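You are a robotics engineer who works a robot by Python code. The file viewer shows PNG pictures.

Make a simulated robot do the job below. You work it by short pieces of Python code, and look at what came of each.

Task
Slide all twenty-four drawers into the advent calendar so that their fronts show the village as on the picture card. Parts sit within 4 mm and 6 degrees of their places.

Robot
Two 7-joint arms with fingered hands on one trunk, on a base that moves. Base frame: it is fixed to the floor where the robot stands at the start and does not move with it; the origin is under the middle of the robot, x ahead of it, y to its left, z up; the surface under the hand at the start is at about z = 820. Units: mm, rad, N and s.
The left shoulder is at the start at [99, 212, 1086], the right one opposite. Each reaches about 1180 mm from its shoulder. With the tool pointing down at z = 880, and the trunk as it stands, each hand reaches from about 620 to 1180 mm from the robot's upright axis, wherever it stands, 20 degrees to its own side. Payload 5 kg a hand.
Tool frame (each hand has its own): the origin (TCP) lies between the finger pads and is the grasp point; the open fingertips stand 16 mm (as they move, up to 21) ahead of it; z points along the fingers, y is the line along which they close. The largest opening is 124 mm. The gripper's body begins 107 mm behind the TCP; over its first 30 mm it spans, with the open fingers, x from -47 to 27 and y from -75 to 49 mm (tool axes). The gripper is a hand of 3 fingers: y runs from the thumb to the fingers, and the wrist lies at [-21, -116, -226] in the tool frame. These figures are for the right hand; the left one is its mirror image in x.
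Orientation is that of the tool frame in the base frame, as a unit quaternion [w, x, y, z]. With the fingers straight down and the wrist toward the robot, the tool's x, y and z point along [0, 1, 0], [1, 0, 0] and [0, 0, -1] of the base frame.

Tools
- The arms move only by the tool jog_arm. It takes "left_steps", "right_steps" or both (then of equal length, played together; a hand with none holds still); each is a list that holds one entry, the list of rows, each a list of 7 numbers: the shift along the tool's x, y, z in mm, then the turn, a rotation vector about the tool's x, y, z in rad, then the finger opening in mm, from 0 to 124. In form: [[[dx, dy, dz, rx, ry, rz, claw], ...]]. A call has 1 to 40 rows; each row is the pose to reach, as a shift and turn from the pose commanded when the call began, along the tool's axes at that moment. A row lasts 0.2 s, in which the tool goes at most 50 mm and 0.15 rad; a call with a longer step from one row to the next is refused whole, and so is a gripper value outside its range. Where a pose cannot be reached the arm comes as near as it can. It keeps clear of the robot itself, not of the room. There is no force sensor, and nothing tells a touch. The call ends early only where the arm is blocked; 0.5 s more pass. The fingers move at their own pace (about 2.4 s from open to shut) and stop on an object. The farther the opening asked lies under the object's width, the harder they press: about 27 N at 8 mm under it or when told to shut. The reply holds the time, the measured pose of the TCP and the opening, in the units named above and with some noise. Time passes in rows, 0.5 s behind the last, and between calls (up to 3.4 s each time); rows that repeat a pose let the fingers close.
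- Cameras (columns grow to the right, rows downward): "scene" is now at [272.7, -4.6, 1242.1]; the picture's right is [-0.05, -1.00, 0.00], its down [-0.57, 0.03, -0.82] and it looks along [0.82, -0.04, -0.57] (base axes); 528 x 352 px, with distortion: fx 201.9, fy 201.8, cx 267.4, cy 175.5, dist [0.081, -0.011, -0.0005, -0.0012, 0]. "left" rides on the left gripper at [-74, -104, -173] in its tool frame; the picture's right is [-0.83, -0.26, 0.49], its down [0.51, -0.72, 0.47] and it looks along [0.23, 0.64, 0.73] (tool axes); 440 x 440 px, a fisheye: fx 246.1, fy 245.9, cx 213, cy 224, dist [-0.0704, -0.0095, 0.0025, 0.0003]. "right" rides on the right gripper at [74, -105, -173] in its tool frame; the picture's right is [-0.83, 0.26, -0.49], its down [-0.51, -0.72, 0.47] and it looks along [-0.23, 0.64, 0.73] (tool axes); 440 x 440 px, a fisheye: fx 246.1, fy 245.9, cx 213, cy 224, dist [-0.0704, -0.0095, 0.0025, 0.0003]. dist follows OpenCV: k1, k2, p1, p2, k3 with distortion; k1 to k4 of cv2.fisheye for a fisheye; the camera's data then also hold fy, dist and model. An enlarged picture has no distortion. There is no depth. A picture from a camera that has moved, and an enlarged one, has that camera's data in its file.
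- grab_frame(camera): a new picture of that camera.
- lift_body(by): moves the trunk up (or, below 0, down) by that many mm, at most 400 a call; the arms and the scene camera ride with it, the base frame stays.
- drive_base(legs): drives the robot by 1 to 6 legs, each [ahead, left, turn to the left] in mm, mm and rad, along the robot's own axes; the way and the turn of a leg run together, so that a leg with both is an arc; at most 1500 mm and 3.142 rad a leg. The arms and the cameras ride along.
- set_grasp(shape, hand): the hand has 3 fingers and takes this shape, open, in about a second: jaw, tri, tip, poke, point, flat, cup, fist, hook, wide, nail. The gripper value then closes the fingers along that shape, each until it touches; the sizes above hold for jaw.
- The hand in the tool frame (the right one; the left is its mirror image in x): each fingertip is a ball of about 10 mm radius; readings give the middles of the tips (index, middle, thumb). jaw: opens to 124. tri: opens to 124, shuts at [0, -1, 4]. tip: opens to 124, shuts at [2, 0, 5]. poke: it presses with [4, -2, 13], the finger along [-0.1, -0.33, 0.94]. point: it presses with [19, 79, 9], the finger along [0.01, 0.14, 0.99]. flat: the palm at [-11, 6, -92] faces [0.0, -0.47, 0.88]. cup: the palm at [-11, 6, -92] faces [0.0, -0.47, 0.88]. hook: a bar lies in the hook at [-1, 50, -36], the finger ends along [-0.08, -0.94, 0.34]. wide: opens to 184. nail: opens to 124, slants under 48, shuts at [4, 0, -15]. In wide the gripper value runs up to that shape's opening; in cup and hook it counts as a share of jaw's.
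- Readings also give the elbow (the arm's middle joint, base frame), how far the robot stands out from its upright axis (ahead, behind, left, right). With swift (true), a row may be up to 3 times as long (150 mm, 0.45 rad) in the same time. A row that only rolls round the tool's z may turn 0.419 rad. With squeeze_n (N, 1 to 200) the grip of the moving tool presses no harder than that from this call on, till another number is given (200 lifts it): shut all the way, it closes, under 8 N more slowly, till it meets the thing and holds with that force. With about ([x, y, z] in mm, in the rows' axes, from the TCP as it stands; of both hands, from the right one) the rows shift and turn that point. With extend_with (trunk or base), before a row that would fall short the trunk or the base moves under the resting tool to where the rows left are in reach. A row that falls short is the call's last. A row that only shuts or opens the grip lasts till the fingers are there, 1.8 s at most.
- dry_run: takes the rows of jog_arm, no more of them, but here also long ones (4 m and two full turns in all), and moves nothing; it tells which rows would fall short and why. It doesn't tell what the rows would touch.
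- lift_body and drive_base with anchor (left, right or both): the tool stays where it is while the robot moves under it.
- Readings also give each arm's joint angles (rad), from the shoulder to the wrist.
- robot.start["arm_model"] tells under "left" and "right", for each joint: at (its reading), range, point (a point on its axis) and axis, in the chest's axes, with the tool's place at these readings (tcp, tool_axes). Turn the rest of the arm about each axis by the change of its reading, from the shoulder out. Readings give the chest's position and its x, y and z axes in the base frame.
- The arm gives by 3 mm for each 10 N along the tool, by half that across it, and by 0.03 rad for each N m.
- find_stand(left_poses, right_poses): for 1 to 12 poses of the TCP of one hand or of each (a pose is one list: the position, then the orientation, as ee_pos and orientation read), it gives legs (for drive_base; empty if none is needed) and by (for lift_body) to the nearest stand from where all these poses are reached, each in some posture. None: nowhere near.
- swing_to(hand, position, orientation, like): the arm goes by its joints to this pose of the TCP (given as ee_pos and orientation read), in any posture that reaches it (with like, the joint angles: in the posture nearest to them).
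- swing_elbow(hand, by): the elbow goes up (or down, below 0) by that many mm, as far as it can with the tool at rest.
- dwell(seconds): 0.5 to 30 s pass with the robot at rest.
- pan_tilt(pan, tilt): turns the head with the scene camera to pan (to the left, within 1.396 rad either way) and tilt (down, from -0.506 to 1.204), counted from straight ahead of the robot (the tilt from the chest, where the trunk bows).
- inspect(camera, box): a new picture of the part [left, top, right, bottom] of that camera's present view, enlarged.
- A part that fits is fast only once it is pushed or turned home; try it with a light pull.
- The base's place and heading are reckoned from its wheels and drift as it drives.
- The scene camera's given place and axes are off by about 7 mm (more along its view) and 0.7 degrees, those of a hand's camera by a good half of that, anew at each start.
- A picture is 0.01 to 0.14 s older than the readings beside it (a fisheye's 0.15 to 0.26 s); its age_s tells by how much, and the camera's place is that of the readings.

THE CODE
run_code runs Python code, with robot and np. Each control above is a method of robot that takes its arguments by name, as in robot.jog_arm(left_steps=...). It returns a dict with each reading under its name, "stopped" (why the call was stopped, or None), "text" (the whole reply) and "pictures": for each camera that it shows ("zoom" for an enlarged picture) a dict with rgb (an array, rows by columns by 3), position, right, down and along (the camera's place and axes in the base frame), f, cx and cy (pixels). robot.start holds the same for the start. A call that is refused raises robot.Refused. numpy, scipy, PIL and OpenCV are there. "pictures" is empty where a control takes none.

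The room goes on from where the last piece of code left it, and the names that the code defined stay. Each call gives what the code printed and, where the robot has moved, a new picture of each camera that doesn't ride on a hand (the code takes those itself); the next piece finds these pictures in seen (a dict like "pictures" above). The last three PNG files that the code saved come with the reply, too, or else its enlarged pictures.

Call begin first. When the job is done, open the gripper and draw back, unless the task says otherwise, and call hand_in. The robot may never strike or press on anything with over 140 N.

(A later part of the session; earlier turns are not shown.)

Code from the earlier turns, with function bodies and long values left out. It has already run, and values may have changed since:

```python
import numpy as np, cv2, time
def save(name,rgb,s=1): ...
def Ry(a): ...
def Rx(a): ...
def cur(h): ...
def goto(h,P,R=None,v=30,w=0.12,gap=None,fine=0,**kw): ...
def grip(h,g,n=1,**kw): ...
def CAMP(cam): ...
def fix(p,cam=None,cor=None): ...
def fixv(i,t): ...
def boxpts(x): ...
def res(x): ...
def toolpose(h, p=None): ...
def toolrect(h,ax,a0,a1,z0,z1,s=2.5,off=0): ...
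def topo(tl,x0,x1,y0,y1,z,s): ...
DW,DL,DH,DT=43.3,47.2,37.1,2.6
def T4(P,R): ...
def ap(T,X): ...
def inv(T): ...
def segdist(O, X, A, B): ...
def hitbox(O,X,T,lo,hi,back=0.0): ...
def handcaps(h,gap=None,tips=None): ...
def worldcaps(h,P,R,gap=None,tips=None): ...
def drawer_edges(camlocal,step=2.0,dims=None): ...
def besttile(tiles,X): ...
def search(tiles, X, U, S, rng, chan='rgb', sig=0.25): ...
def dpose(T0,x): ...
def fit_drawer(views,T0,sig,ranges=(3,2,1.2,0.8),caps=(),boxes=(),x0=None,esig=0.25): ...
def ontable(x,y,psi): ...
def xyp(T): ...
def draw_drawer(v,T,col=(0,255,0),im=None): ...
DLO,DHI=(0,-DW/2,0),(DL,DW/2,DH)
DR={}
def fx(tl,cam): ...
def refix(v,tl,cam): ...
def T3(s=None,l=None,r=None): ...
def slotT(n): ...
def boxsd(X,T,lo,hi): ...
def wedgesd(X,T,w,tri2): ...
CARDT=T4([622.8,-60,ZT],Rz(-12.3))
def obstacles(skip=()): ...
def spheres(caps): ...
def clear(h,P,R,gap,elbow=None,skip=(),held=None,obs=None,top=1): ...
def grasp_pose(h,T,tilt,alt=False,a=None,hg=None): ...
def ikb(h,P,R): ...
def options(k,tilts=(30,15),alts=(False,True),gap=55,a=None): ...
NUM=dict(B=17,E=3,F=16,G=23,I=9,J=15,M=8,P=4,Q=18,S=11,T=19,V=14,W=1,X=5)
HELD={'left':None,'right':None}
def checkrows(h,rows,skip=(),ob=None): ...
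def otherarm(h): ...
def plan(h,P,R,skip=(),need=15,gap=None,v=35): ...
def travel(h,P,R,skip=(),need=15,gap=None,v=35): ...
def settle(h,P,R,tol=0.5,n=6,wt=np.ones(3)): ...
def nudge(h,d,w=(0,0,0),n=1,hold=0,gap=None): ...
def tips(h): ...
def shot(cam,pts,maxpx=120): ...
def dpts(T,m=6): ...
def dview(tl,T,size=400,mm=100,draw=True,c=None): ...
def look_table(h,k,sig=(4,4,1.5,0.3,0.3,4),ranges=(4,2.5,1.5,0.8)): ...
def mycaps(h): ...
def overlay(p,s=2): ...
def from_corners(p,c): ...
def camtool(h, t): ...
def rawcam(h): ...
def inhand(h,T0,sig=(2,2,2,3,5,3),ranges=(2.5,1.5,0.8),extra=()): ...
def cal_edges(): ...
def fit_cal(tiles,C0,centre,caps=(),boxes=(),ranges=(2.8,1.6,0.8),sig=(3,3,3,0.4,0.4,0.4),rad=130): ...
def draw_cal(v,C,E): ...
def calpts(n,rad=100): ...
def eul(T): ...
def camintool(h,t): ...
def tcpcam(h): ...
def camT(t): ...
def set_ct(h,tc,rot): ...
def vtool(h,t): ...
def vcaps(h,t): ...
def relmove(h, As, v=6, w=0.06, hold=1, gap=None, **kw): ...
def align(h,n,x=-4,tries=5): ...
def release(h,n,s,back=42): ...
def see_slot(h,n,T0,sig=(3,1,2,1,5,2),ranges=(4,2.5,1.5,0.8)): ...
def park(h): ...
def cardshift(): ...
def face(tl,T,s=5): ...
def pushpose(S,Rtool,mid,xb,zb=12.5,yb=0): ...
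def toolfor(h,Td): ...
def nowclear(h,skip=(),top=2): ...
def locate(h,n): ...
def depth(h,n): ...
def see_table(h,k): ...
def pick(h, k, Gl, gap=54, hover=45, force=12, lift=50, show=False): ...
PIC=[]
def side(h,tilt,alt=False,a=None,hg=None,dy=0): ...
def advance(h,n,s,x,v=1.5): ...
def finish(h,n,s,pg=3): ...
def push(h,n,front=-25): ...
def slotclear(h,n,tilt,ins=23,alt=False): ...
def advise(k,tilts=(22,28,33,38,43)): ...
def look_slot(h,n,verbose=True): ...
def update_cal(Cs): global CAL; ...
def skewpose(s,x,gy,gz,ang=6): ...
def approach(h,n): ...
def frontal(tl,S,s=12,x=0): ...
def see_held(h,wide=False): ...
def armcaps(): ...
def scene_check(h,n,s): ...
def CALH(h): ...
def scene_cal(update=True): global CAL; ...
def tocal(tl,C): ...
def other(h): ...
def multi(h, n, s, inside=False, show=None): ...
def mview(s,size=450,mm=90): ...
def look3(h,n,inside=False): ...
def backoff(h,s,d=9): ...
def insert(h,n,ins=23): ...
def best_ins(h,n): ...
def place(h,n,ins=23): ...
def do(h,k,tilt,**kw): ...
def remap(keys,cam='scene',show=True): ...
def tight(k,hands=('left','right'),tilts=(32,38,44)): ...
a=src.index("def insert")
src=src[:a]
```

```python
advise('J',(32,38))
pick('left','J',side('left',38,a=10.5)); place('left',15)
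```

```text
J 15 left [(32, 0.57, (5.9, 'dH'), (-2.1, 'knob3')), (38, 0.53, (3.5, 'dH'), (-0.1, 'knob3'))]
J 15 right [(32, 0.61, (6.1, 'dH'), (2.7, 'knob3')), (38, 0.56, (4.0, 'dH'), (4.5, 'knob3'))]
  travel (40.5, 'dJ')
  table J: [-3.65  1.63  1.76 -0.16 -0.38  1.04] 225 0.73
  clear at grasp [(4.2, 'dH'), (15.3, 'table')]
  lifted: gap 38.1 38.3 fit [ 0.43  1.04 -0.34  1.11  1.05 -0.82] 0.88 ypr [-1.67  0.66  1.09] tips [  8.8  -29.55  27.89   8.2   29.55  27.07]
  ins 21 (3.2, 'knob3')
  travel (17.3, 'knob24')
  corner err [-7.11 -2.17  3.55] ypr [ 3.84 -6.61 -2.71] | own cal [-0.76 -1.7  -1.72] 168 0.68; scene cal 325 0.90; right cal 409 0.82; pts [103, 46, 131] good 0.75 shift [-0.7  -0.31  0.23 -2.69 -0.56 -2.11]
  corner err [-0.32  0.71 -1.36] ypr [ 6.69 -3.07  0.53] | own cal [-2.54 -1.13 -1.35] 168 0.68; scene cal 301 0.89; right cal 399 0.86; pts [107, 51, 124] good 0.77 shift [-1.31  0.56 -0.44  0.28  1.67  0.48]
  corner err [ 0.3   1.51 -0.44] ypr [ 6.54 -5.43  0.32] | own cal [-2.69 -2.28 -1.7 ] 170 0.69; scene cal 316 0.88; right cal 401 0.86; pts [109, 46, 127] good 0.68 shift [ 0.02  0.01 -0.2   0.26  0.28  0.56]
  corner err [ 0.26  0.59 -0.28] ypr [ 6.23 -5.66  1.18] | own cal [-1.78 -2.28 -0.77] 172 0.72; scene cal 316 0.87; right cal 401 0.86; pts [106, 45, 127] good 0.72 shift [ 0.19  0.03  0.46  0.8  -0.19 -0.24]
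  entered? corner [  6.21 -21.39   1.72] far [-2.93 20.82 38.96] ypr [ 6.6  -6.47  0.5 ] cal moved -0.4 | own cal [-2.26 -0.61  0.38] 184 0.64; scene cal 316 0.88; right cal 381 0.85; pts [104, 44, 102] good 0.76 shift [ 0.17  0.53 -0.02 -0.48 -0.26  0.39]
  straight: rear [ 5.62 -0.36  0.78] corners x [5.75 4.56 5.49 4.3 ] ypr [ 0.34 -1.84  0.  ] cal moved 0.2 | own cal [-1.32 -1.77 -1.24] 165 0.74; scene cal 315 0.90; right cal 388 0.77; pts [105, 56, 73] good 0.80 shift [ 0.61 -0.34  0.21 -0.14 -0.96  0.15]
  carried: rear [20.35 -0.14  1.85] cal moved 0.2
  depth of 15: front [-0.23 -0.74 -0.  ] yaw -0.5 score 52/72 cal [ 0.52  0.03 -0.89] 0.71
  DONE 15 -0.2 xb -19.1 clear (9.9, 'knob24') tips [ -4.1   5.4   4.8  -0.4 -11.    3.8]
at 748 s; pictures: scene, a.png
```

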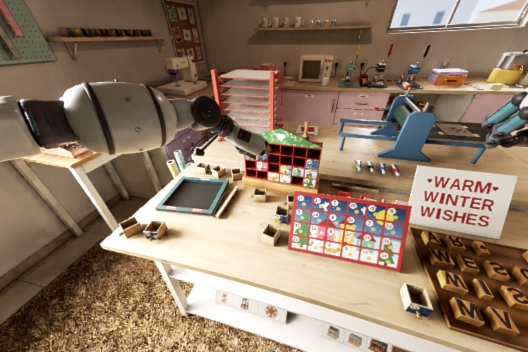

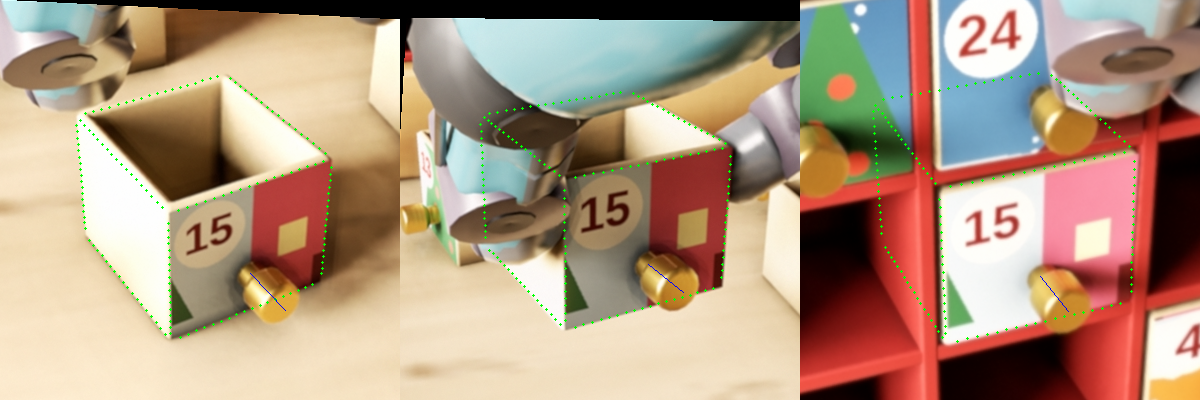

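```python
lib18 = r'''
def gpose(h,G,ydir,tilt,lean=0):
    y=np.array(ydir,float); z=np.array([0,0,-1.]); R=np.stack([np.cross(y,z),y,z],1)@Ry(tilt)@Rx(lean); s=1 if h=='right' else -1
    return T4(np.array(G,float)-R@np.array([0.7*s,-0.7,4.4]),R)
def gtypes():
    out=[]
    for s in(1,-1):
        for a in(12,23.6,35): out.append((f'side{a}{s:+}',(a,0,27),(0,s,0),54,DW))
        for y0 in(0,10,-10): out.append((f'fb{y0}{s:+}',(DL/2,y0,29.5),(s,0,0),58,DL))
        w=DW/2-1.3
        for nm,G,d in(('wl',(DL/2,w,28),(0,s,0)),('wr',(DL/2,-w,28),(0,s,0)),('wf',(1.3,0,29.5),(s,0,0)),('wb',(DL-1.3,0,28),(s,0,0))): out.append((nm+f'{s:+}',G,d,15,2.6))
    return out
def ownwalls(T):
    w=DW/2; bx=[((0,-w,0),(2.6,w,DH)),((DL-2.6,-w,0),(DL,w,DH)),((0,w-2.6,0),(DL,w,DH)),((0,-w,0),(DL,-w+2.6,DH)),((-16,-5.5,6),(0,5.5,17))]
    return {'own':lambda X:np.min([boxsd(X,T,lo,hi) for lo,hi in bx],0)}
def search_grasp(k,hands=('left','right'),tilts=(-30,-15,0,15,30),leans=(0,),top=8,minc=2):
    ob=obstacles(('d'+k,'k'+k,'table')); ow=ownwalls(DR[k]); res=[]
    for h in hands:
        for nm,G,d,gap,wd in gtypes():
            for tilt in tilts:
              for lean in leans:
                Gl=gpose(h,G,d,tilt,lean); A=DR[k]@Gl; P,R=A[:3,3],A[:3,:3]
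                c=min(clear(h,P+[0,0,z],R,gap,obs=ob) for z in(0,25,60))
                if c[0]<minc or clear(h,P,R,gap,obs=ow)[0]<0.5: continue
                q,e,mg,pts=ikb(h,P,R)
                if e>2 or mg<0.1: continue
                c=min(c,clear(h,P,R,gap,pts[3]-[0,0,50],obs=ob))
                if c[0]<minc: continue
                sc=min(c[0],14)+12*min(mg,0.5)-abs(tilt)*0.03-(3 if nm[0]=='w' else 0)-abs(lean)*0.2
                res.append(dict(sc=round(sc,1),h=h,nm=nm,tilt=tilt,lean=lean,c=c,mg=round(mg,2),Gl=Gl,gap=gap,wd=wd))
    res.sort(key=lambda r:-r['sc']); print(k,NUM.get(k),xyp(DR[k]).round(),[(r['h'][0],r['nm'],r['tilt'],r['lean'],r['c'],r['mg']) for r in res[:top]]); return res
'''
open('lib18.py','w').write(lib18); exec(lib18)
t=time.time(); GR={k:search_grasp(k,top=4) for k in 'HILTUVWXNO'}; print(time.time()-t)
```

```text
H None [689. -20. 151.] [('l', 'fb10-1', -15, 0, (14.2, 'kI'), 0.51), ('l', 'fb10-1', 0, 0, (14.1, 'kI'), 0.46), ('l', 'fb10-1', -30, 0, (14.0, 'kI'), 0.58), ('l', 'side35+1', 30, 0, (13.2, 'card'), 0.57)]
I 9 [733. -44. -14.] [('l', 'side35-1', 0, 0, (12.6, 'card'), 0.81), ('l', 'fb10+1', 0, 0, (10.9, 'kH'), 0.7), ('l', 'fb10+1', -15, 0, (10.8, 'kH'), 0.71), ('r', 'fb10+1', -15, 0, (11.0, 'dH'), 0.41)]
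L 13 [866.  57. -95.] [('l', 'fb-10+1', 0, 0, (17.9, 'knob24'), 0.76), ('l', 'fb0+1', 15, 0, (31.2, 'knob4'), 0.93), ('l', 'fb10+1', 15, 0, (21.6, 'knob4'), 0.91), ('l', 'fb-10+1', 15, 0, (40.9, 'knob4'), 0.95)]
T 19 [823. -78. -92.] [('l', 'fb0+1', 0, 0, (13.9, 'dU'), 0.7), ('l', 'fb10+1', 15, 0, (19.4, 'dU'), 0.78), ('l', 'fb10+1', 30, 0, (13.9, 'dU'), 0.85), ('l', 'fb0+1', 15, 0, (11.5, 'dU'), 0.79)]
U 2 [ 792. -196.  123.] [('l', 'fb0-1', 0, 0, (18.3, 'card'), 0.71), ('l', 'fb-10-1', 0, 0, (24.9, 'dT'), 0.71), ('l', 'fb10-1', -15, 0, (14.8, 'card'), 0.71), ('r', 'side23.6-1', 0, 0, (11.8, 'card'), 0.73)]
V 14 [ 805. -274.  -82.] [('r', 'side35+1', 0, 0, (12.9, 'strip2'), 0.78), ('r', 'side35+1', 15, 0, (12.9, 'strip2'), 0.86), ('r', 'side35+1', 30, 0, (12.8, 'strip2'), 0.96), ('r', 'wf-1', 0, 0, (26.6, 'strip2'), 0.64)]
W 1 [ 778. -368.  -26.] [('r', 'wf+1', 0, 0, (15.7, 'strip2'), 0.68), ('r', 'fb-10+1', 0, 0, (10.6, 'red2'), 0.74), ('r', 'wf+1', -15, 0, (15.8, 'strip2'), 0.51), ('r', 'fb-10+1', 15, 0, (10.7, 'red2'), 0.72)]
X 5 [ 767. -439.  -16.] [('r', 'fb10+1', 0, 0, (15.3, 'sign'), 0.78), ('r', 'fb0+1', -15, 0, (21.8, 'strip2'), 0.73), ('r', 'fb10+1', -15, 0, (21.8, 'strip2'), 0.72), ('r', 'fb-10+1', -15, 0, (18.5, 'sign'), 0.74)]
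N None [1057.  220.  142.] [('l', 'fb-10-1', 15, 0, (15.5, 'chase'), 0.81), ('l', 'fb-10-1', 0, 0, (15.5, 'chase'), 0.45), ('l', 'fb-10-1', 30, 0, (14.7, 'chase'), 0.92), ('l', 'fb0-1', 0, 0, (11.2, 'chase'), 0.53)]
O None [1037.  152. -166.] [('l', 'fb0-1', -15, 0, (17.8, 'plinth'), 0.9), ('l', 'fb-10-1', -15, 0, (16.6, 'chase'), 0.92), ('l', 'fb0-1', -30, 0, (15.3, 'dN'), 0.97), ('l', 'fb10-1', -30, 0, (13.3, 'plinth'), 0.95)]
69.85444760322571
at 748 s; pictures: none, as the robot has not moved
```

```python
src=open('lib13.py').read().replace("def pick(h,k,Gl,gap=54,hover=45,force=12,lift=50,show=False):","def pick(h,k,Gl,gap=54,hover=45,force=12,lift=50,sidegrasp=True,wd=DW):").replace("    HELD[h]=inv(Gl); LAM[h]=0.;","    if abs(g-wd)>(8 if wd>10 else 4): print('GAP ODD',g); raise Stop()\n    SIDE[h]=sidegrasp; HELD[h]=inv(Gl); LAM[h]=0.;").replace("    if i['good']<0.55: save('a.png',np.hstack(PIC))","    if i['good']<(0.55 if sidegrasp else 0.4): save('a.png',np.hstack(PIC))").replace("XB={'left':-19.8,","XB={'left':-19.1,")
open('lib13.py','w').write(src); exec(src)
lib19 = r'''
def choose_put(h,Gl,gap,h2,spots=((680,120),(700,170),(660,60)),psis=range(-90,76,15)):
    ob=obstacles(('table',)); res=[]
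    for x,y in spots:
        for psi in psis:
            T=ontable(x-DL/2*np.cos(np.radians(psi)),y-DL/2*np.sin(np.radians(psi)),psi); A=T@Gl; q,e,mg,pts=ikb(h,A[:3,3],A[:3,:3])
            if e>2: continue
            c=clear(h,A[:3,3],A[:3,:3],gap,pts[3]-[0,0,50],obs=ob,held=inv(Gl))[0]
            B=T@side(h2,38); q,e,mg2,pts=ikb(h2,B[:3,3],B[:3,:3])
            if e>2: continue
            c2=clear(h2,B[:3,3],B[:3,:3],54,pts[3]-[0,0,50],obs=ob)[0]
            res.append((min(mg,mg2,0.5)*40+min(c,c2,25)-abs(psi+15)*0.03,psi,round(mg,2),round(mg2,2),c,c2,T))
    res.sort(key=lambda r:-r[0]); print('  put',res[0][1:6],xyp(res[0][6])); return res[0][6]
def put(h,k,T,gap):
    P,R=toolfor(h,T); print('  travel',travel(h,P+[0,0,45],R,v=30,need=20)); goto(h,P+[0,0,14],R,v=8); robot.dwell(seconds=0.5)
    Th,i,tl,TP=see_held(h,True)
    if i['good']>0.6 and np.abs(i['x'][:3]).max()<3 and np.abs(i['x'][3:]).max()<5: HELD[h]=inv(TP)@Th
    P,R=toolfor(h,T); A=T4(*cur(h)); zf=PUTZ[h]
    relmove(h,inv(A)@T4(P+[0,0,zf],R),v=2.5,hold=2); grip(h,gap); grip(h,gap,n=1)
    HELD[h]=None; DR[k]=T; P,R=cur(h); relmove(h,T4(R.T@[0,0,48],np.eye(3)),v=8)
    T2,i,tl,TP=see_table(h,k); PIC.append(dview(tl,T2,400,100)['rgb'])
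PUTZ={'left':0.5,'right':-0.5}
def relocate(k,r,h2='left',**kw):
    h=r['h']; pick(h,k,r['Gl'],gap=r['gap'],sidegrasp=False,wd=r['wd'],force=10 if r['wd']>10 else 8)
    T=choose_put(h,r['Gl'],r['gap'],h2,**kw); put(h,k,T,r['gap']); save('a.png',np.hstack(PIC))
def gr(k,h,nm,tilt): return [r for r in GR[k] if r['h']==h and r['nm']==nm and r['tilt']==tilt][0]
'''
open('lib19.py','w').write(lib19); exec(lib19)
relocate('L',gr('L','left','fb0+1',15))
```

```text
travel (32.9, 'knob3')
  table L: [-3.18 -1.91  2.01  0.1  -0.05  1.2 ] 206 0.82
  clear at grasp [(18.9, 'table'), (30.6, 'knob4')]
  lifted: gap 43.7 43.7 fit [-4.15 -3.14  3.66 -2.53  0.46 -1.05] 0.68 ypr [-95.86   0.11  -2.5 ] tips [59.93  3.47 25.96 -3.99  3.32 27.21]
  put (-60, 0.5, 0.62, 31.3, 26.6) [688.2  190.44 -60.  ]
  travel (38.9, 'strip')
  table L: [ 3.22  0.07  1.75 -1.75  0.73  0.31] 212 0.64
at 769 s; pictures: scene, a.png
```

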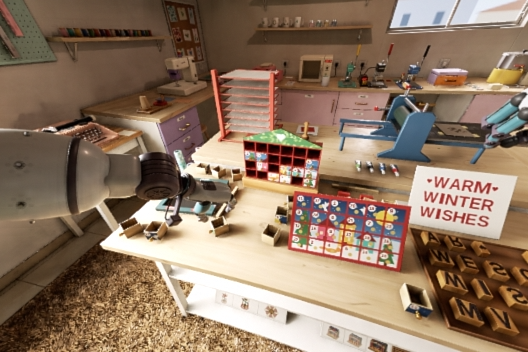

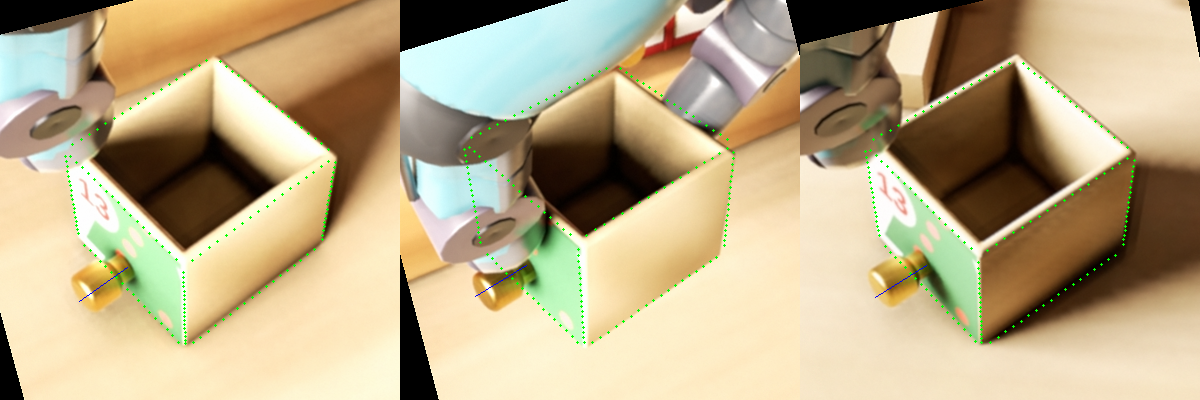

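```python
src=open('lib19.py').read().replace("force=10 if r['wd']>10 else 8)\n","force=10 if r['wd']>10 else 8); HELD[h]=inv(r['Gl'])\n").replace("""    Th,i,tl,TP=see_held(h,True)
    if i['good']>0.6 and np.abs(i['x'][:3]).max()<3 and np.abs(i['x'][3:]).max()<5: HELD[h]=inv(TP)@Th
""","").replace("PUTZ={'left':0.5,'right':-0.5}","PUTZ={'left':1.5,'right':0}")
open('lib19.py','w').write(src); exec(src)
remap('L',show=False); advise('L',(32,38))
pick('left','L',side('left',38,a=10.5)); place('left',13)
```

```text
L 13 [691.57 190.65 -58.98] [1.5  3.45 1.02] 227 0.38
L 13 left [(32, 0.59, (26.9, 'strip'), (2.7, 'knob24')), (38, 0.62, (27.0, 'strip'), (2.9, 'knob15'))]
L 13 right [(32, 0.43, (27.3, 'strip'), (-2.1, 'knob24')), (38, 0.37, (27.2, 'strip'), (-0.1, 'knob24'))]
  travel (28.2, 'dL')
  table L: [ 1.36  5.97  2.26  3.04 -0.63  2.54] 215 0.55
POOR FIT
Traceback (most recent call last):
  File "code78", line 7, in <module>
    pick('left','L',side('left',38,a=10.5)); place('left',13)
    ~~~~^^^^^^^^^^^^^^^^^^^^^^^^^^^^^^^^^^^
Stop
at 773 s; pictures: scene, a.png
```

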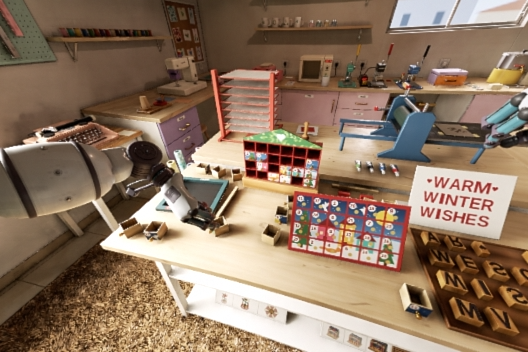

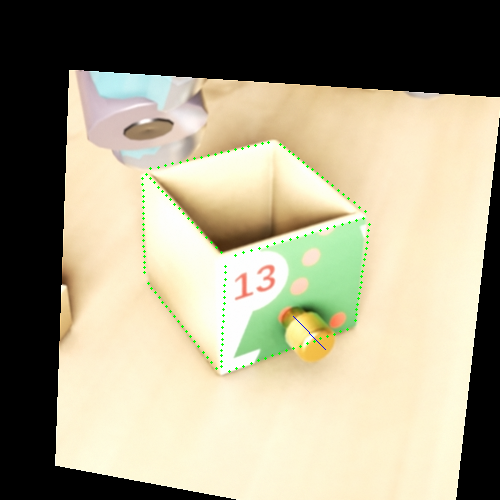

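```python
src=open('lib8.py').read()
src=src.replace("""        def res(x): return np.r_[((ap(dpose(T0,x),E[:,:3])-Y)*N).sum(1)*np.sqrt(wt),x/sig*0.5]
        r=least_squares(res,x,loss='cauchy',f_scale=max(0.25,rng*0.25)); x=r.x
""","""        fs=max(0.25,rng*0.25)
        def res(x):
            e=((ap(dpose(T0,x),E[:,:3])-Y)*N).sum(1)*np.sqrt(wt); return np.r_[np.sign(e)*fs*np.sqrt(np.log1p((e/fs)**2)),x/sig*0.35]
        r=least_squares(res,x); x=r.x
""").replace("np.clip((b-6)/30,0,1)","np.clip((b-3)/25,0,1)")
open('lib8.py','w').write(src); exec(src)
def refind(k,cam='scene',span=(-6,0,6),yaws=(0,)):
    caps=armcaps() if cam=='scene' else vcaps(cam,fix(CAMP(cam),cam)); tl=shot(cam,dpts(DR[k],16),110); bx=[(DR[j],DLO,DHI) for j in DR if j!=k]+[(CARDT@T4([0,0,0],Ry(27.8)),(0,-312,0),(3,0,192))]; best=None
    for a in span:
        for b in span:
            for ya in yaws:
                T,i=fit_drawer([tl],DR[k],[8,8,0.02,0.02,0.02,8],(3.5,2,1.2,0.8),caps=caps,boxes=bx,x0=[a,b,0,0,0,ya])
                if best is None or i['score']>best[1]['score']: best=(T,i)
    T,i=best; print('  refind',k,xyp(T),i['x'][[0,1,5]],i['n'],round(i['good'],2))
    if i['good']>0.55 and i['n']>80: DR[k]=ontable(*xyp(T))
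    return dview(tl,T,400,100)['rgb']
goto('left',cur('left')[0]+[0,90,90],v=25); robot.dwell(seconds=0.5)
save('a.png',refind('L'))
```

```text
refind L [693.35 187.55 -58.71] [5.07 3.55 1.29] 226 0.71
at 776 s; pictures: scene, a.png
```

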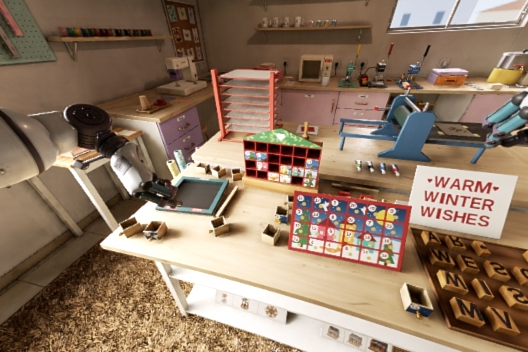

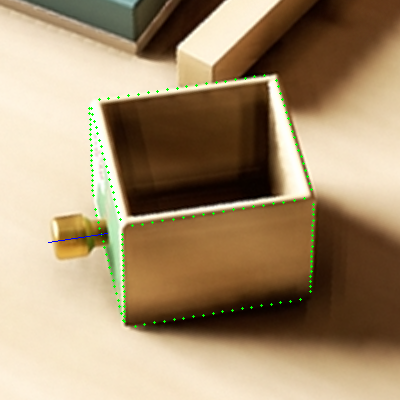

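```python
pick('left','L',side('left',38,a=10.5)); place('left',13)
```

```text
travel (40.5, 'dL')
  table L: [-4.14  2.07 -0.1  -0.13 -0.26 -0.89] 226 0.78
  clear at grasp [(15.3, 'table'), (20.4, 'strip')]
  lifted: gap 39.4 39.6 fit [-2.29  1.99  0.65  0.52 -0.4  -1.59] 0.89 ypr [-61.61  -0.69   0.51] tips [ 11.64 -29.48  26.78   8.79  29.48  28.48]
  ins 21 (3.0, 'knob24')
  travel (17.3, 'knob3')
  corner err [-5.64 -0.89  2.53] ypr [ 5.52 -6.29 -1.47] | own cal [ 0.28 -0.45 -1.54] 80 0.84; scene cal 294 0.87; right cal 328 0.80; pts [113, 59, 129] good 0.73 shift [-0.46 -0.85  0.27 -1.72 -0.25 -0.18]
  corner err [-0.11 -0.37 -0.73] ypr [ 5.62 -6.23 -1.7 ] | own cal [ 0.27 -2.3  -1.61] 83 0.77; scene cal 291 0.87; right cal 324 0.79; pts [113, 58, 127] good 0.78 shift [-0.17  0.23  0.07 -0.17  0.11  0.07]
  corner err [-0.01 -0.78  0.03] ypr [ 4.59 -5.87  0.22] | own cal [ 0.35 -1.33 -1.26] 81 0.79; scene cal 284 0.88; right cal 323 0.90; pts [110, 57, 127] good 0.71 shift [ 0.63 -0.16  0.01 -0.07 -0.21 -1.35]
  entered? corner [  7.55 -22.64   2.73] far [-0.32 20.23 39.5 ] ypr [ 4.51 -6.94 -0.09] cal moved -0.3 | own cal [-0.02 -1.18 -0.83] 96 0.79; scene cal 282 0.87; right cal 315 0.88; pts [112, 61, 90] good 0.75 shift [-0.31 -0.18  0.35 -0.18 -1.02 -0.02]
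  straight: rear [ 4.18 -0.3   1.36] corners x [4.62 4.32 3.75 3.45] ypr [ 1.14 -0.46  0.09] cal moved -0.5 | own cal [-0.21 -1.44 -0.81] 80 0.84; scene cal 271 0.88; right cal 316 0.79; pts [111, 117, 70] good 0.64 shift [ 0.17  0.14  0.17  0.22 -0.55  0.94]
  carried: rear [20.54  0.37  1.56] cal moved 0.0
  depth of 13: front [ 0.   -0.29  0.  ] yaw -1.2 score 40/75 cal [-0.44  0.21 -1.69] 0.79
  DONE 13 0.0 xb -19.1 clear (6.4, 'knob24') tips [ -3.8   7.4   6.6   0.7 -10.2   4.9]
at 819 s; pictures: scene, a.png
```

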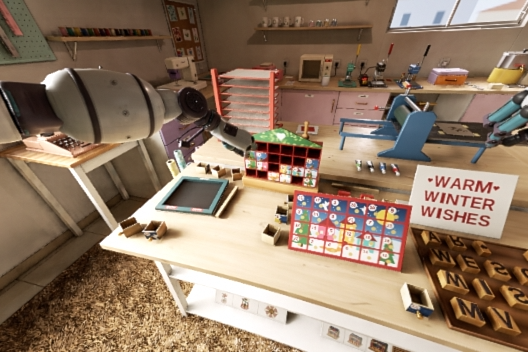

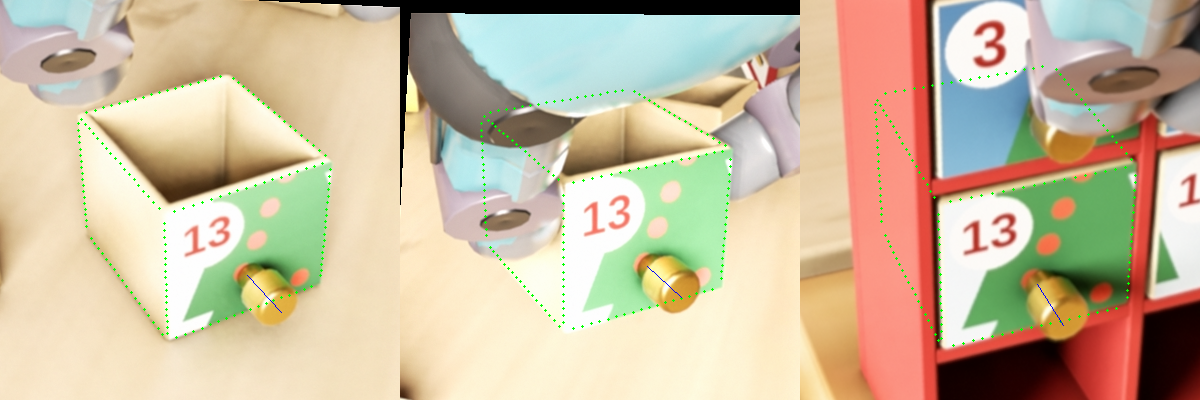

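```python
def after_put(k,h):
    P,R=cur(h); travel(h,P+[-20,110 if h=='left' else -110,110],R,need=20); robot.dwell(seconds=0.5); im=refind(k,span=(-4,0,4)); PIC.append(im); save('a.png',np.hstack(PIC))
relocate('H',gr('H','left','fb10-1',-15)); after_put('H','left')
```

```text
travel (25.8, 'card')
  table H: [-0.81  0.12  1.85  0.37 -0.03 -0.3 ] 114 0.79
  clear at grasp [(14.3, 'kI'), (15.4, 'dI')]
  lifted: gap 42.7 42.7 fit [ 1.48 -0.22 -1.93 -0.16  0.41  0.04] 0.74 ypr [151.05   0.53   0.12] tips [-7.56 10.87 30.7  55.42  9.14 32.76]
  put (60, 0.54, 0.35, 71.1, 31.6) [648.2   39.56  60.  ]
  travel (31.3, 'card')
  table H: [ 0.33  3.13  1.67 -0.44 -0.09 -0.45] 121 0.79
  refind H [645.92  40.35  58.82] [-0.46  1.88 -1.18] 226 0.72
at 845 s; pictures: scene, a.png
```

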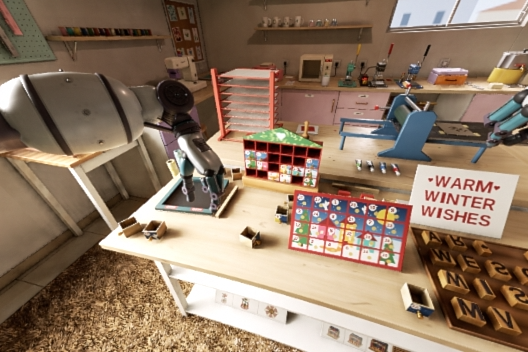

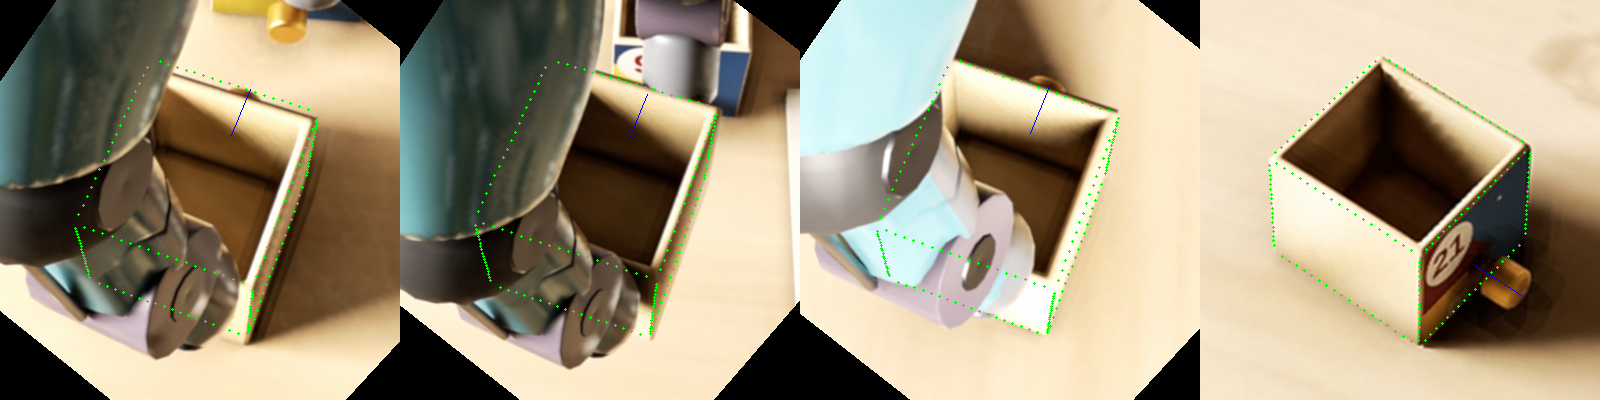

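```python
NUM['H']=21; advise('H',(30,36))
pick('left','H',side('left',32,a=10.5)); place('left',21)
```

```text
H 21 left [(30, 0.33, (42.4, 'card'), (29.3, 'knob12')), (36, 0.34, (35.6, 'card'), (29.2, 'knob12'))]
H 21 right [(30, 0.78, (-1.8, 'card'), (29.3, 'knob12')), (36, 0.75, (-8.1, 'card'), (29.2, 'knob12'))]
  travel (40.5, 'dH')
  table H: [-1.15  0.21  0.29  0.1   0.35  0.28] 209 0.76
  clear at grasp [(15.1, 'table'), (41.3, 'card')]
  lifted: gap 39.4 39.4 fit [-0.05  1.52 -0.8   1.32  1.29 -0.35] 0.74 ypr [58.14  2.12  1.81] tips [ 10.6  -29.35  27.16   9.16  29.35  27.12]
  ins 24 (3.0, 'cal')
  travel (19.1, 'card')
  corner err [-5.33 -1.24  4.45] ypr [ 6.18 -7.26 -2.04] | own cal [-1.67 -1.85 -1.32] 245 0.73; scene cal 351 0.87; right cal 427 0.86; pts [110, 127, 124] good 0.74 shift [-1.06 -0.42  0.54 -1.68 -1.58  0.57]
  corner err [-0.58  0.08 -0.37] ypr [ 6.16 -5.76  0.11] | own cal [-0.27 -0.1  -1.48] 239 0.73; scene cal 360 0.90; right cal 405 0.88; pts [110, 139, 122] good 0.75 shift [-0.54  0.53  0.12 -0.07  0.29  0.18]
  entered? corner [  7.93 -21.22   1.73] far [ 0.38 21.62 38.59] ypr [ 5.81 -4.92 -0.14] cal moved -0.1 | own cal [-1.02 -0.55 -1.33] 257 0.71; scene cal 374 0.89; right cal 344 0.92; pts [109, 135, 77] good 0.79 shift [ 0.13  0.41 -0.11 -0.25  0.9  -0.36]
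  straight: rear [ 4.49 -0.38  0.34] corners x [4.68 4.43 4.31 4.05] ypr [ 0.5  -0.39  0.45] cal moved 0.2 | own cal [-0.77 -1.11 -0.21] 241 0.70; scene cal 410 0.89; right cal 340 0.86; pts [109, 154, 69] good 0.81 shift [ 0.18  0.23 -0.13  0.36 -0.19  0.34]
  carried: rear [23.84  0.45  1.22] cal moved 0.1
  depth of 21: front [-0.4  -0.09 -0.  ] yaw -0.7 score 55/85 cal [-0.93  0.03  0.66] 0.69
  DONE 21 -0.4 xb -19.1 clear (11.6, 'cal') tips [ -4.    3.8   5.3   1.1 -12.3   4.1]
at 888 s; pictures: scene, a.png
```

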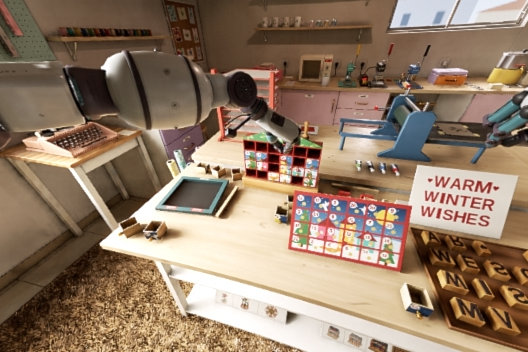

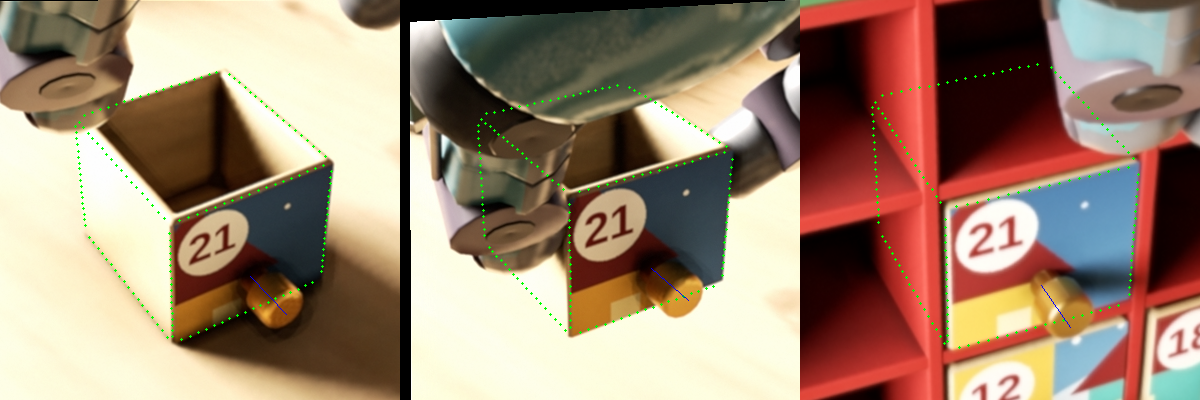

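```python
GR['U']=search_grasp('U',hands=('left',),tilts=(-15,0,15),top=5)
relocate('U',GR['U'][0]); after_put('U','left')
```

```text
U 2 [ 792. -196.  123.] [('l', 'fb0-1', 0, 0, (18.3, 'card'), 0.71), ('l', 'fb-10-1', 0, 0, (24.9, 'dT'), 0.71), ('l', 'fb10-1', -15, 0, (14.8, 'card'), 0.71), ('l', 'fb10-1', 0, 0, (11.3, 'card'), 0.71), ('l', 'side23.6-1', 15, 0, (16.5, 'knob10'), 0.29)]
  travel (28.3, 'card')
  table U: [ 0.31  2.1   3.29 -0.22 -0.   -0.38] 188 0.47
POOR FIT
Traceback (most recent call last):
  File "code83", line 3, in <module>
    relocate('U',GR['U'][0]); after_put('U','left')
    ~~~~~~~~^^^^^^^^^^^^^^^^
Stop
at 893 s; pictures: scene, a.png
```

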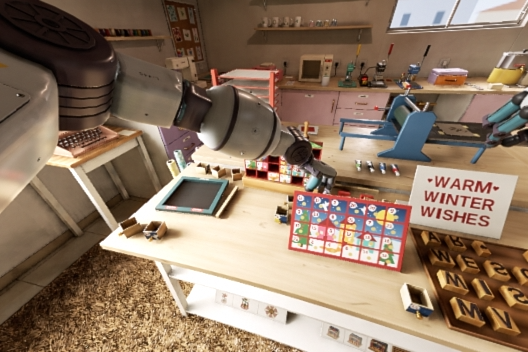

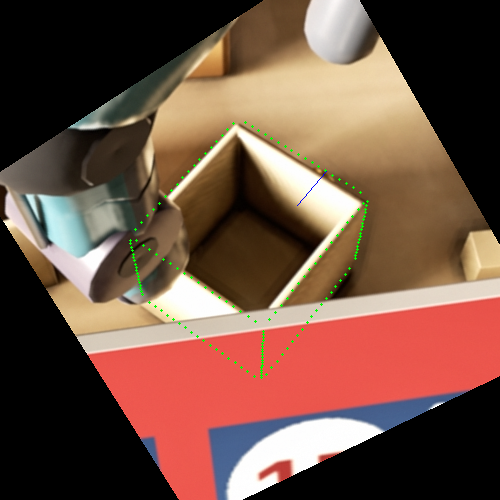

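```python
CARDBOX=(CARDT@T4([0,0,0],Ry(27.8)),(-3,-314,0),(7,2,196))
src=open('lib13.py').read().replace("bx=[(DR[j],DLO,DHI) for j in DR if j!=k]; xo=","bx=[(DR[j],DLO,DHI) for j in DR if j!=k]+[CARDBOX]; xo=")
a=src.index("    tl=shot(h,dpts(T,8),150); TP=vtool(h,tl[0]); T2,i="); b=src.index("    grip(h,0,squeeze_n=force)")
src=src[:a]+'''    tl=shot(h,dpts(T,8),150); TP2=vtool(h,tl[0])
    try: T2,i=fit_drawer([tl],T,(1.5,1.5,1.5,0.3,0.3,1),(3,1.8,1.0,0.8),caps=vcaps(h,tl[0]),boxes=[(DR[j],DLO,DHI) for j in DR if j!=k]+[CARDBOX])
    except ValueError: i=dict(n=0,good=0,x=np.zeros(6))
    if i['n']<80: print('  low look hidden',i['n']); relmove(h,inv(up@A)@A,v=5,hold=2)
    else:
        if i['good']<0.55: print('POOR FIT low',i['x'],i['n'],i['good']); save('a.png',dview(tl,T2,500,140)['rgb']); raise Stop()
        relmove(h,inv(TP2)@T2@Gl,v=5,hold=2)
'''+src[b:]
src=src.replace("    if i['good']<(0.55 if sidegrasp else 0.4):","    if i['good']<(0.55 if sidegrasp else 0.3):")
open('lib13.py','w').write(src); exec(src)
T,i,tl,TP=see_table('left','U'); save('a.png',dview(tl,T,500,100)['rgb']); print(nowclear('left',top=4))
```

```text
table U: [-1.47  0.93  0.28  0.03 -0.01 -1.12] 68 0.78
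[(27.7, 'card'), (29.6, 'dU'), (41.2, 'cal'), (42.0, 'knob23')]
at 894 s; pictures: scene, a.png
```

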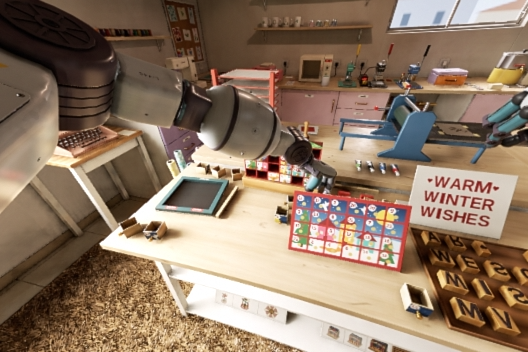

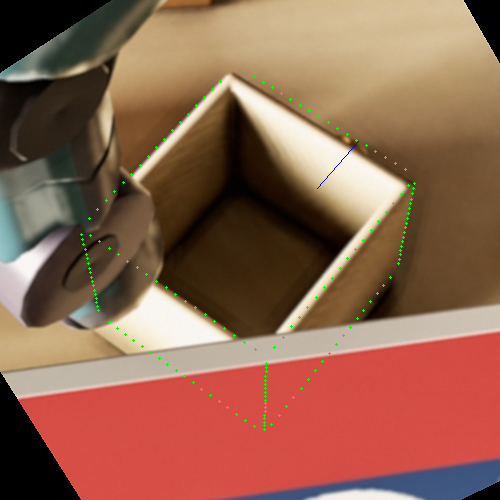

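```python
relocate('U',GR['U'][0]); after_put('U','left')
```

```text
travel (28.3, 'card')
  table U: [-0.42 -0.34  0.64 -0.02 -0.01 -1.08] 71 0.76
  clear at grasp [(18.9, 'card'), (19.0, 'table')]
  low look hidden 0
  lifted: gap 42.4 42.0 fit [ 1.73  3.75  1.84  0.18 -1.13  0.62] 0.82 ypr [122.05  -1.39  -0.07] tips [-8.49 -3.48 27.61 54.7  -5.26 27.47]
  put (0, 0.32, 0.35, 60.3, 82.6) [656.4 120.    0. ]
  travel (20.2, 'card')
  table U: [ 1.54  1.35  1.49 -0.27 -0.31 -1.5 ] 192 0.79
  refind U [655.18 119.31  -0.97] [-1.22 -1.09 -0.97] 228 0.87
at 920 s; pictures: scene, a.png
```

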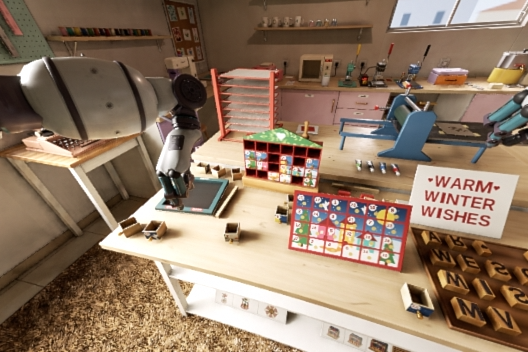

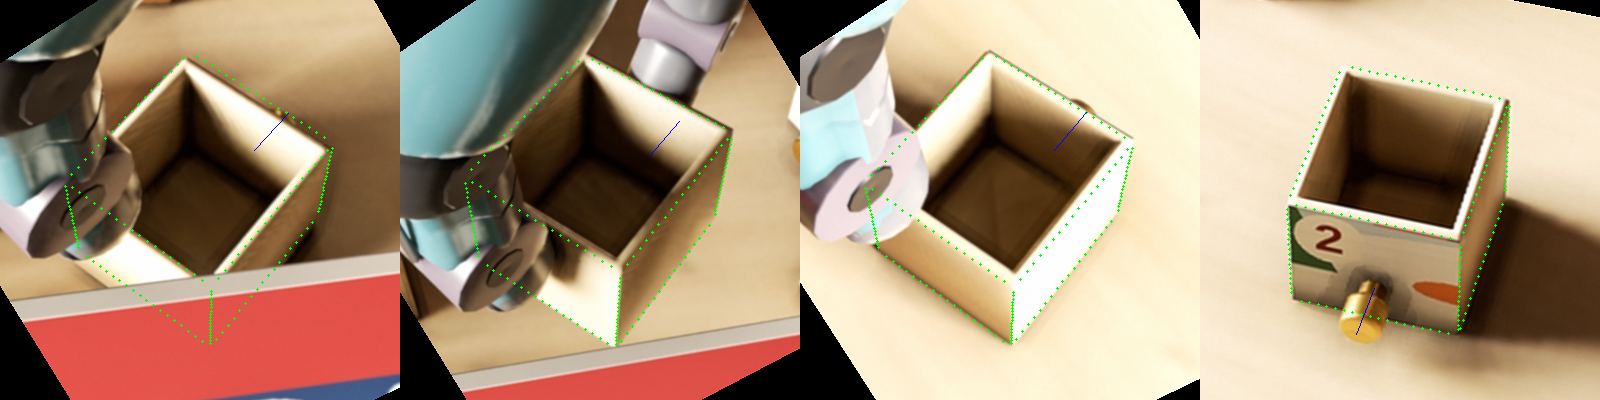

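```python
advise('U',(36,42))
pick('left','U',side('left',40,a=10)); place('left',2)
```

```text
U 2 left [(36, 0.36, (83.5, 'strip'), (-0.8, 'knob13')), (42, 0.32, (83.6, 'strip'), (1.2, 'knob13'))]
U 2 right [(36, 0.47, (84.3, 'strip'), (3.6, 'card')), (42, 0.43, (84.2, 'strip'), (-5.0, 'card'))]
  travel (40.5, 'dU')
  table U: [-3.63  2.51  0.   -0.06 -0.26  1.12] 227 0.73
  clear at grasp [(15.2, 'table'), (83.1, 'strip')]
  lifted: gap 39.5 39.4 fit [-1.45  0.23 -0.92  1.45  1.44 -0.82] 0.88 ypr [-0.75  0.9   1.45] tips [ 10.84 -29.15  27.12   9.39  29.15  26.81]
  ins 21 (2.5, 'knob13')
  travel (17.3, 'knob15')
  corner err [-6.09 -1.96  3.4 ] ypr [ 5.76 -5.47 -3.15] | own cal [ 1.59 -1.64  0.44] 124 0.73; scene cal 290 0.91; right cal 321 0.83; pts [109, 36, 133] good 0.67 shift [ 0.49  0.52 -0.45 -3.6  -0.07 -0.37]
  corner err [ 0.55  0.52 -0.56] ypr [ 5.45 -5.85  0.05] | own cal [ 1.17 -1.07 -0.64] 111 0.91; scene cal 282 0.90; right cal 319 0.84; pts [109, 32, 135] good 0.68 shift [ 1.89 -0.53 -0.56 -0.18 -0.56  0.78]
  entered? corner [  6.24 -20.94   0.62] far [-1.33 21.78 37.62] ypr [ 4.96 -5.94  0.13] cal moved 0.5 | own cal [ 1.78 -1.55 -0.82] 119 0.86; scene cal 267 0.90; right cal 312 0.82; pts [107, 33, 103] good 0.64 shift [-0.76  0.28  0.38 -0.05 -0.09 -0.84]
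  straight: rear [ 4.1  -0.18  0.84] corners x [4.21 3.95 3.98 3.73] ypr [ 0.3  -0.4   0.11] cal moved -2.2 | own cal [-0.69 -1.21  0.17] 105 0.88; scene cal 240 0.89; right cal 308 0.82; pts [110, 52, 75] good 0.69 shift [-1.53  0.41  0.64  0.15  0.31 -0.4 ]
  carried: rear [20.14 -0.7   1.48] cal moved -1.6
  depth of 2: front [ 0.01 -0.34  0.  ] yaw -1.1 score 50/76 cal [ 0.75 -1.63 -1.49] 0.88
  DONE 2 0.0 xb -19.1 clear (9.4, 'plinth') tips [-3.9  5.9  6.1  1.5 -9.4  3. ]
at 962 s; pictures: scene, a.png
```

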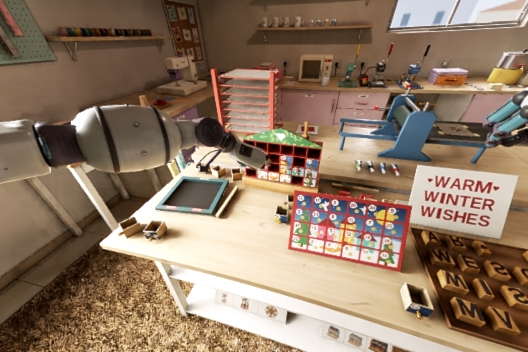

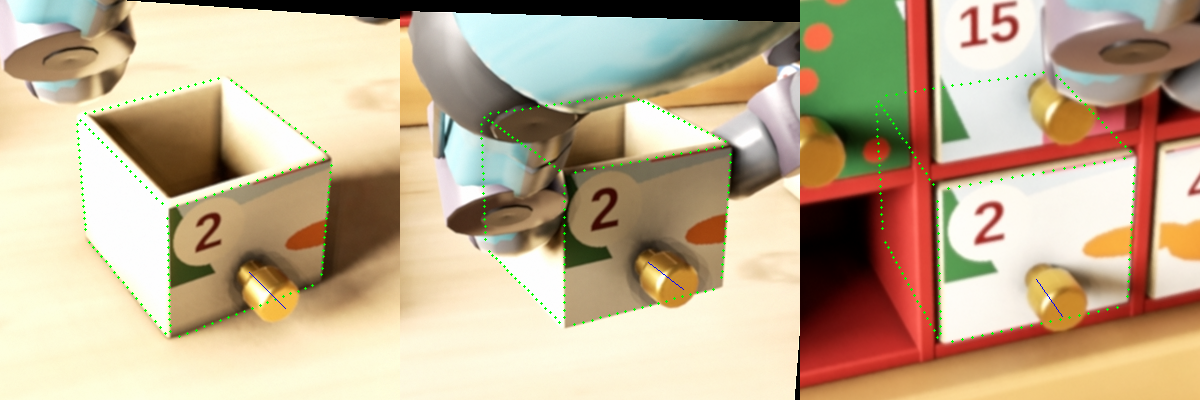

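```python
print(park('left')); robot.dwell(seconds=0.5); C,sc,j=scene_cal()
ims=[dview(shot('left',dpts(DR[k],25),90),DR[k],350,130)['rgb'] for k in 'MNO']; save('a.png',np.hstack(ims))
GR['O']=search_grasp('O',hands=('left',),tilts=(-30,-15,0,15),top=5)
```

```text
(47.1, 'knob24')
  scene cal [-0.2  -0.11 -0.19  0.08 -0.37  0.08] 704 0.84 [913.32 -46.29 -16.26]
O None [1037.  152. -166.] [('l', 'fb0-1', -15, 0, (17.8, 'plinth'), 0.9), ('l', 'fb-10-1', -15, 0, (16.6, 'chase'), 0.92), ('l', 'fb0-1', -30, 0, (15.3, 'dN'), 0.97), ('l', 'fb10-1', -30, 0, (13.3, 'plinth'), 0.96), ('l', 'fb-10-1', -30, 0, (12.5, 'dN'), 0.99)]
at 970 s; pictures: scene, a.png
```

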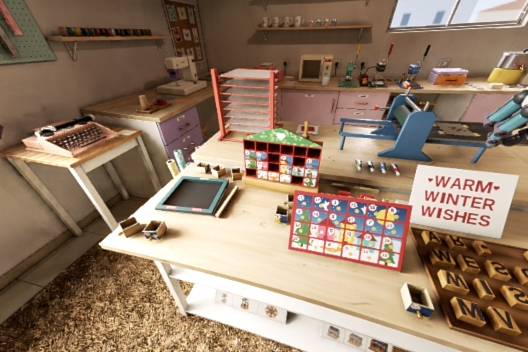

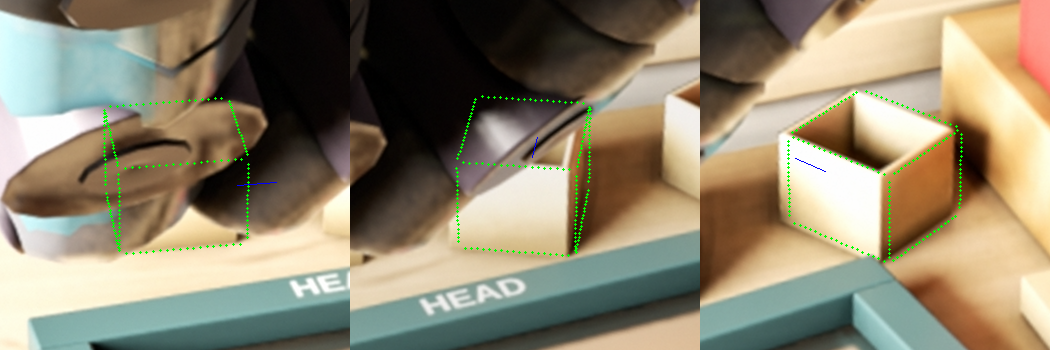

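```python
r=GR['O'][0]; h='left'
pick(h,'O',r['Gl'],gap=r['gap'],sidegrasp=False,wd=r['wd'],force=10); HELD[h]=inv(r['Gl'])
T=T4(*cur(h))@HELD[h]; PIC.append(dview(shot('scene',dpts(T,25)),T,400,110)['rgb']); save('a.png',np.hstack(PIC))
```

```text
travel (28.4, 'cal')
  table O: [-0.36 -0.26  3.79  0.44 -0.26 -1.33] 139 0.80
  clear at grasp [(19.0, 'plinth'), (19.0, 'table')]
  lifted: gap 44.6 44.6 fit [ 1.84  1.25  1.71 -1.54 -0.27  0.51] 0.90 ypr [-165.41   -0.43   -1.05] tips [-10.19   0.1   27.06  53.19  -2.9   28.63]
at 987 s; pictures: scene, a.png
```

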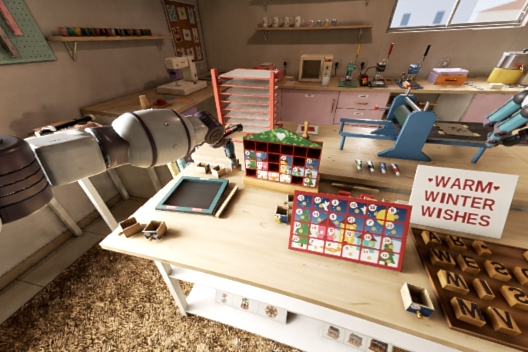

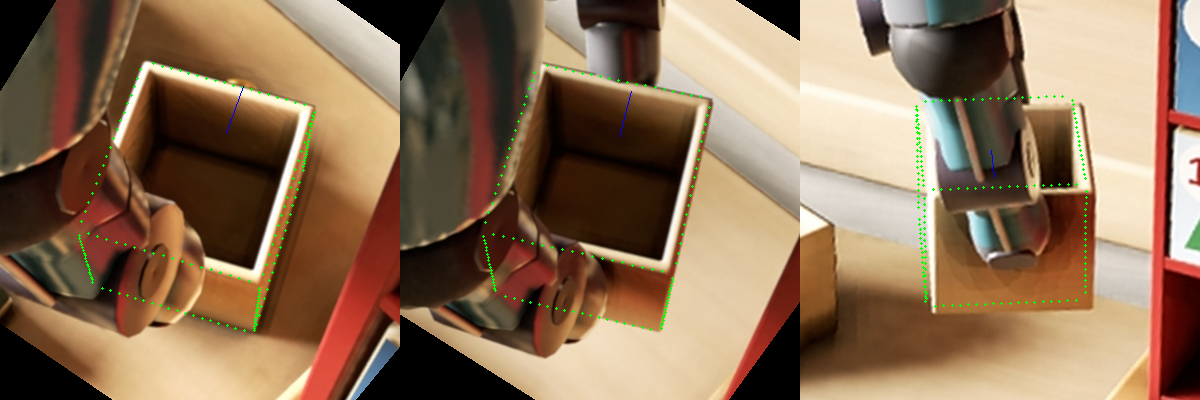

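```python
T=choose_put(h,r['Gl'],r['gap'],'left'); put(h,'O',T,r['gap']); PIC[:]=PIC[-1:]; after_put('O','left')
```

```text
put (60, 0.53, 0.35, 65.6, 31.6) [648.2   39.56  60.  ]
  travel (20.8, 'cal')
  table O: [-1.82  2.17  2.14 -0.35  0.25  0.15] 110 0.78
  refind O [644.18  37.49  59.47] [-3.81  2.23 -0.53] 227 0.75
at 1003 s; pictures: scene, a.png
```

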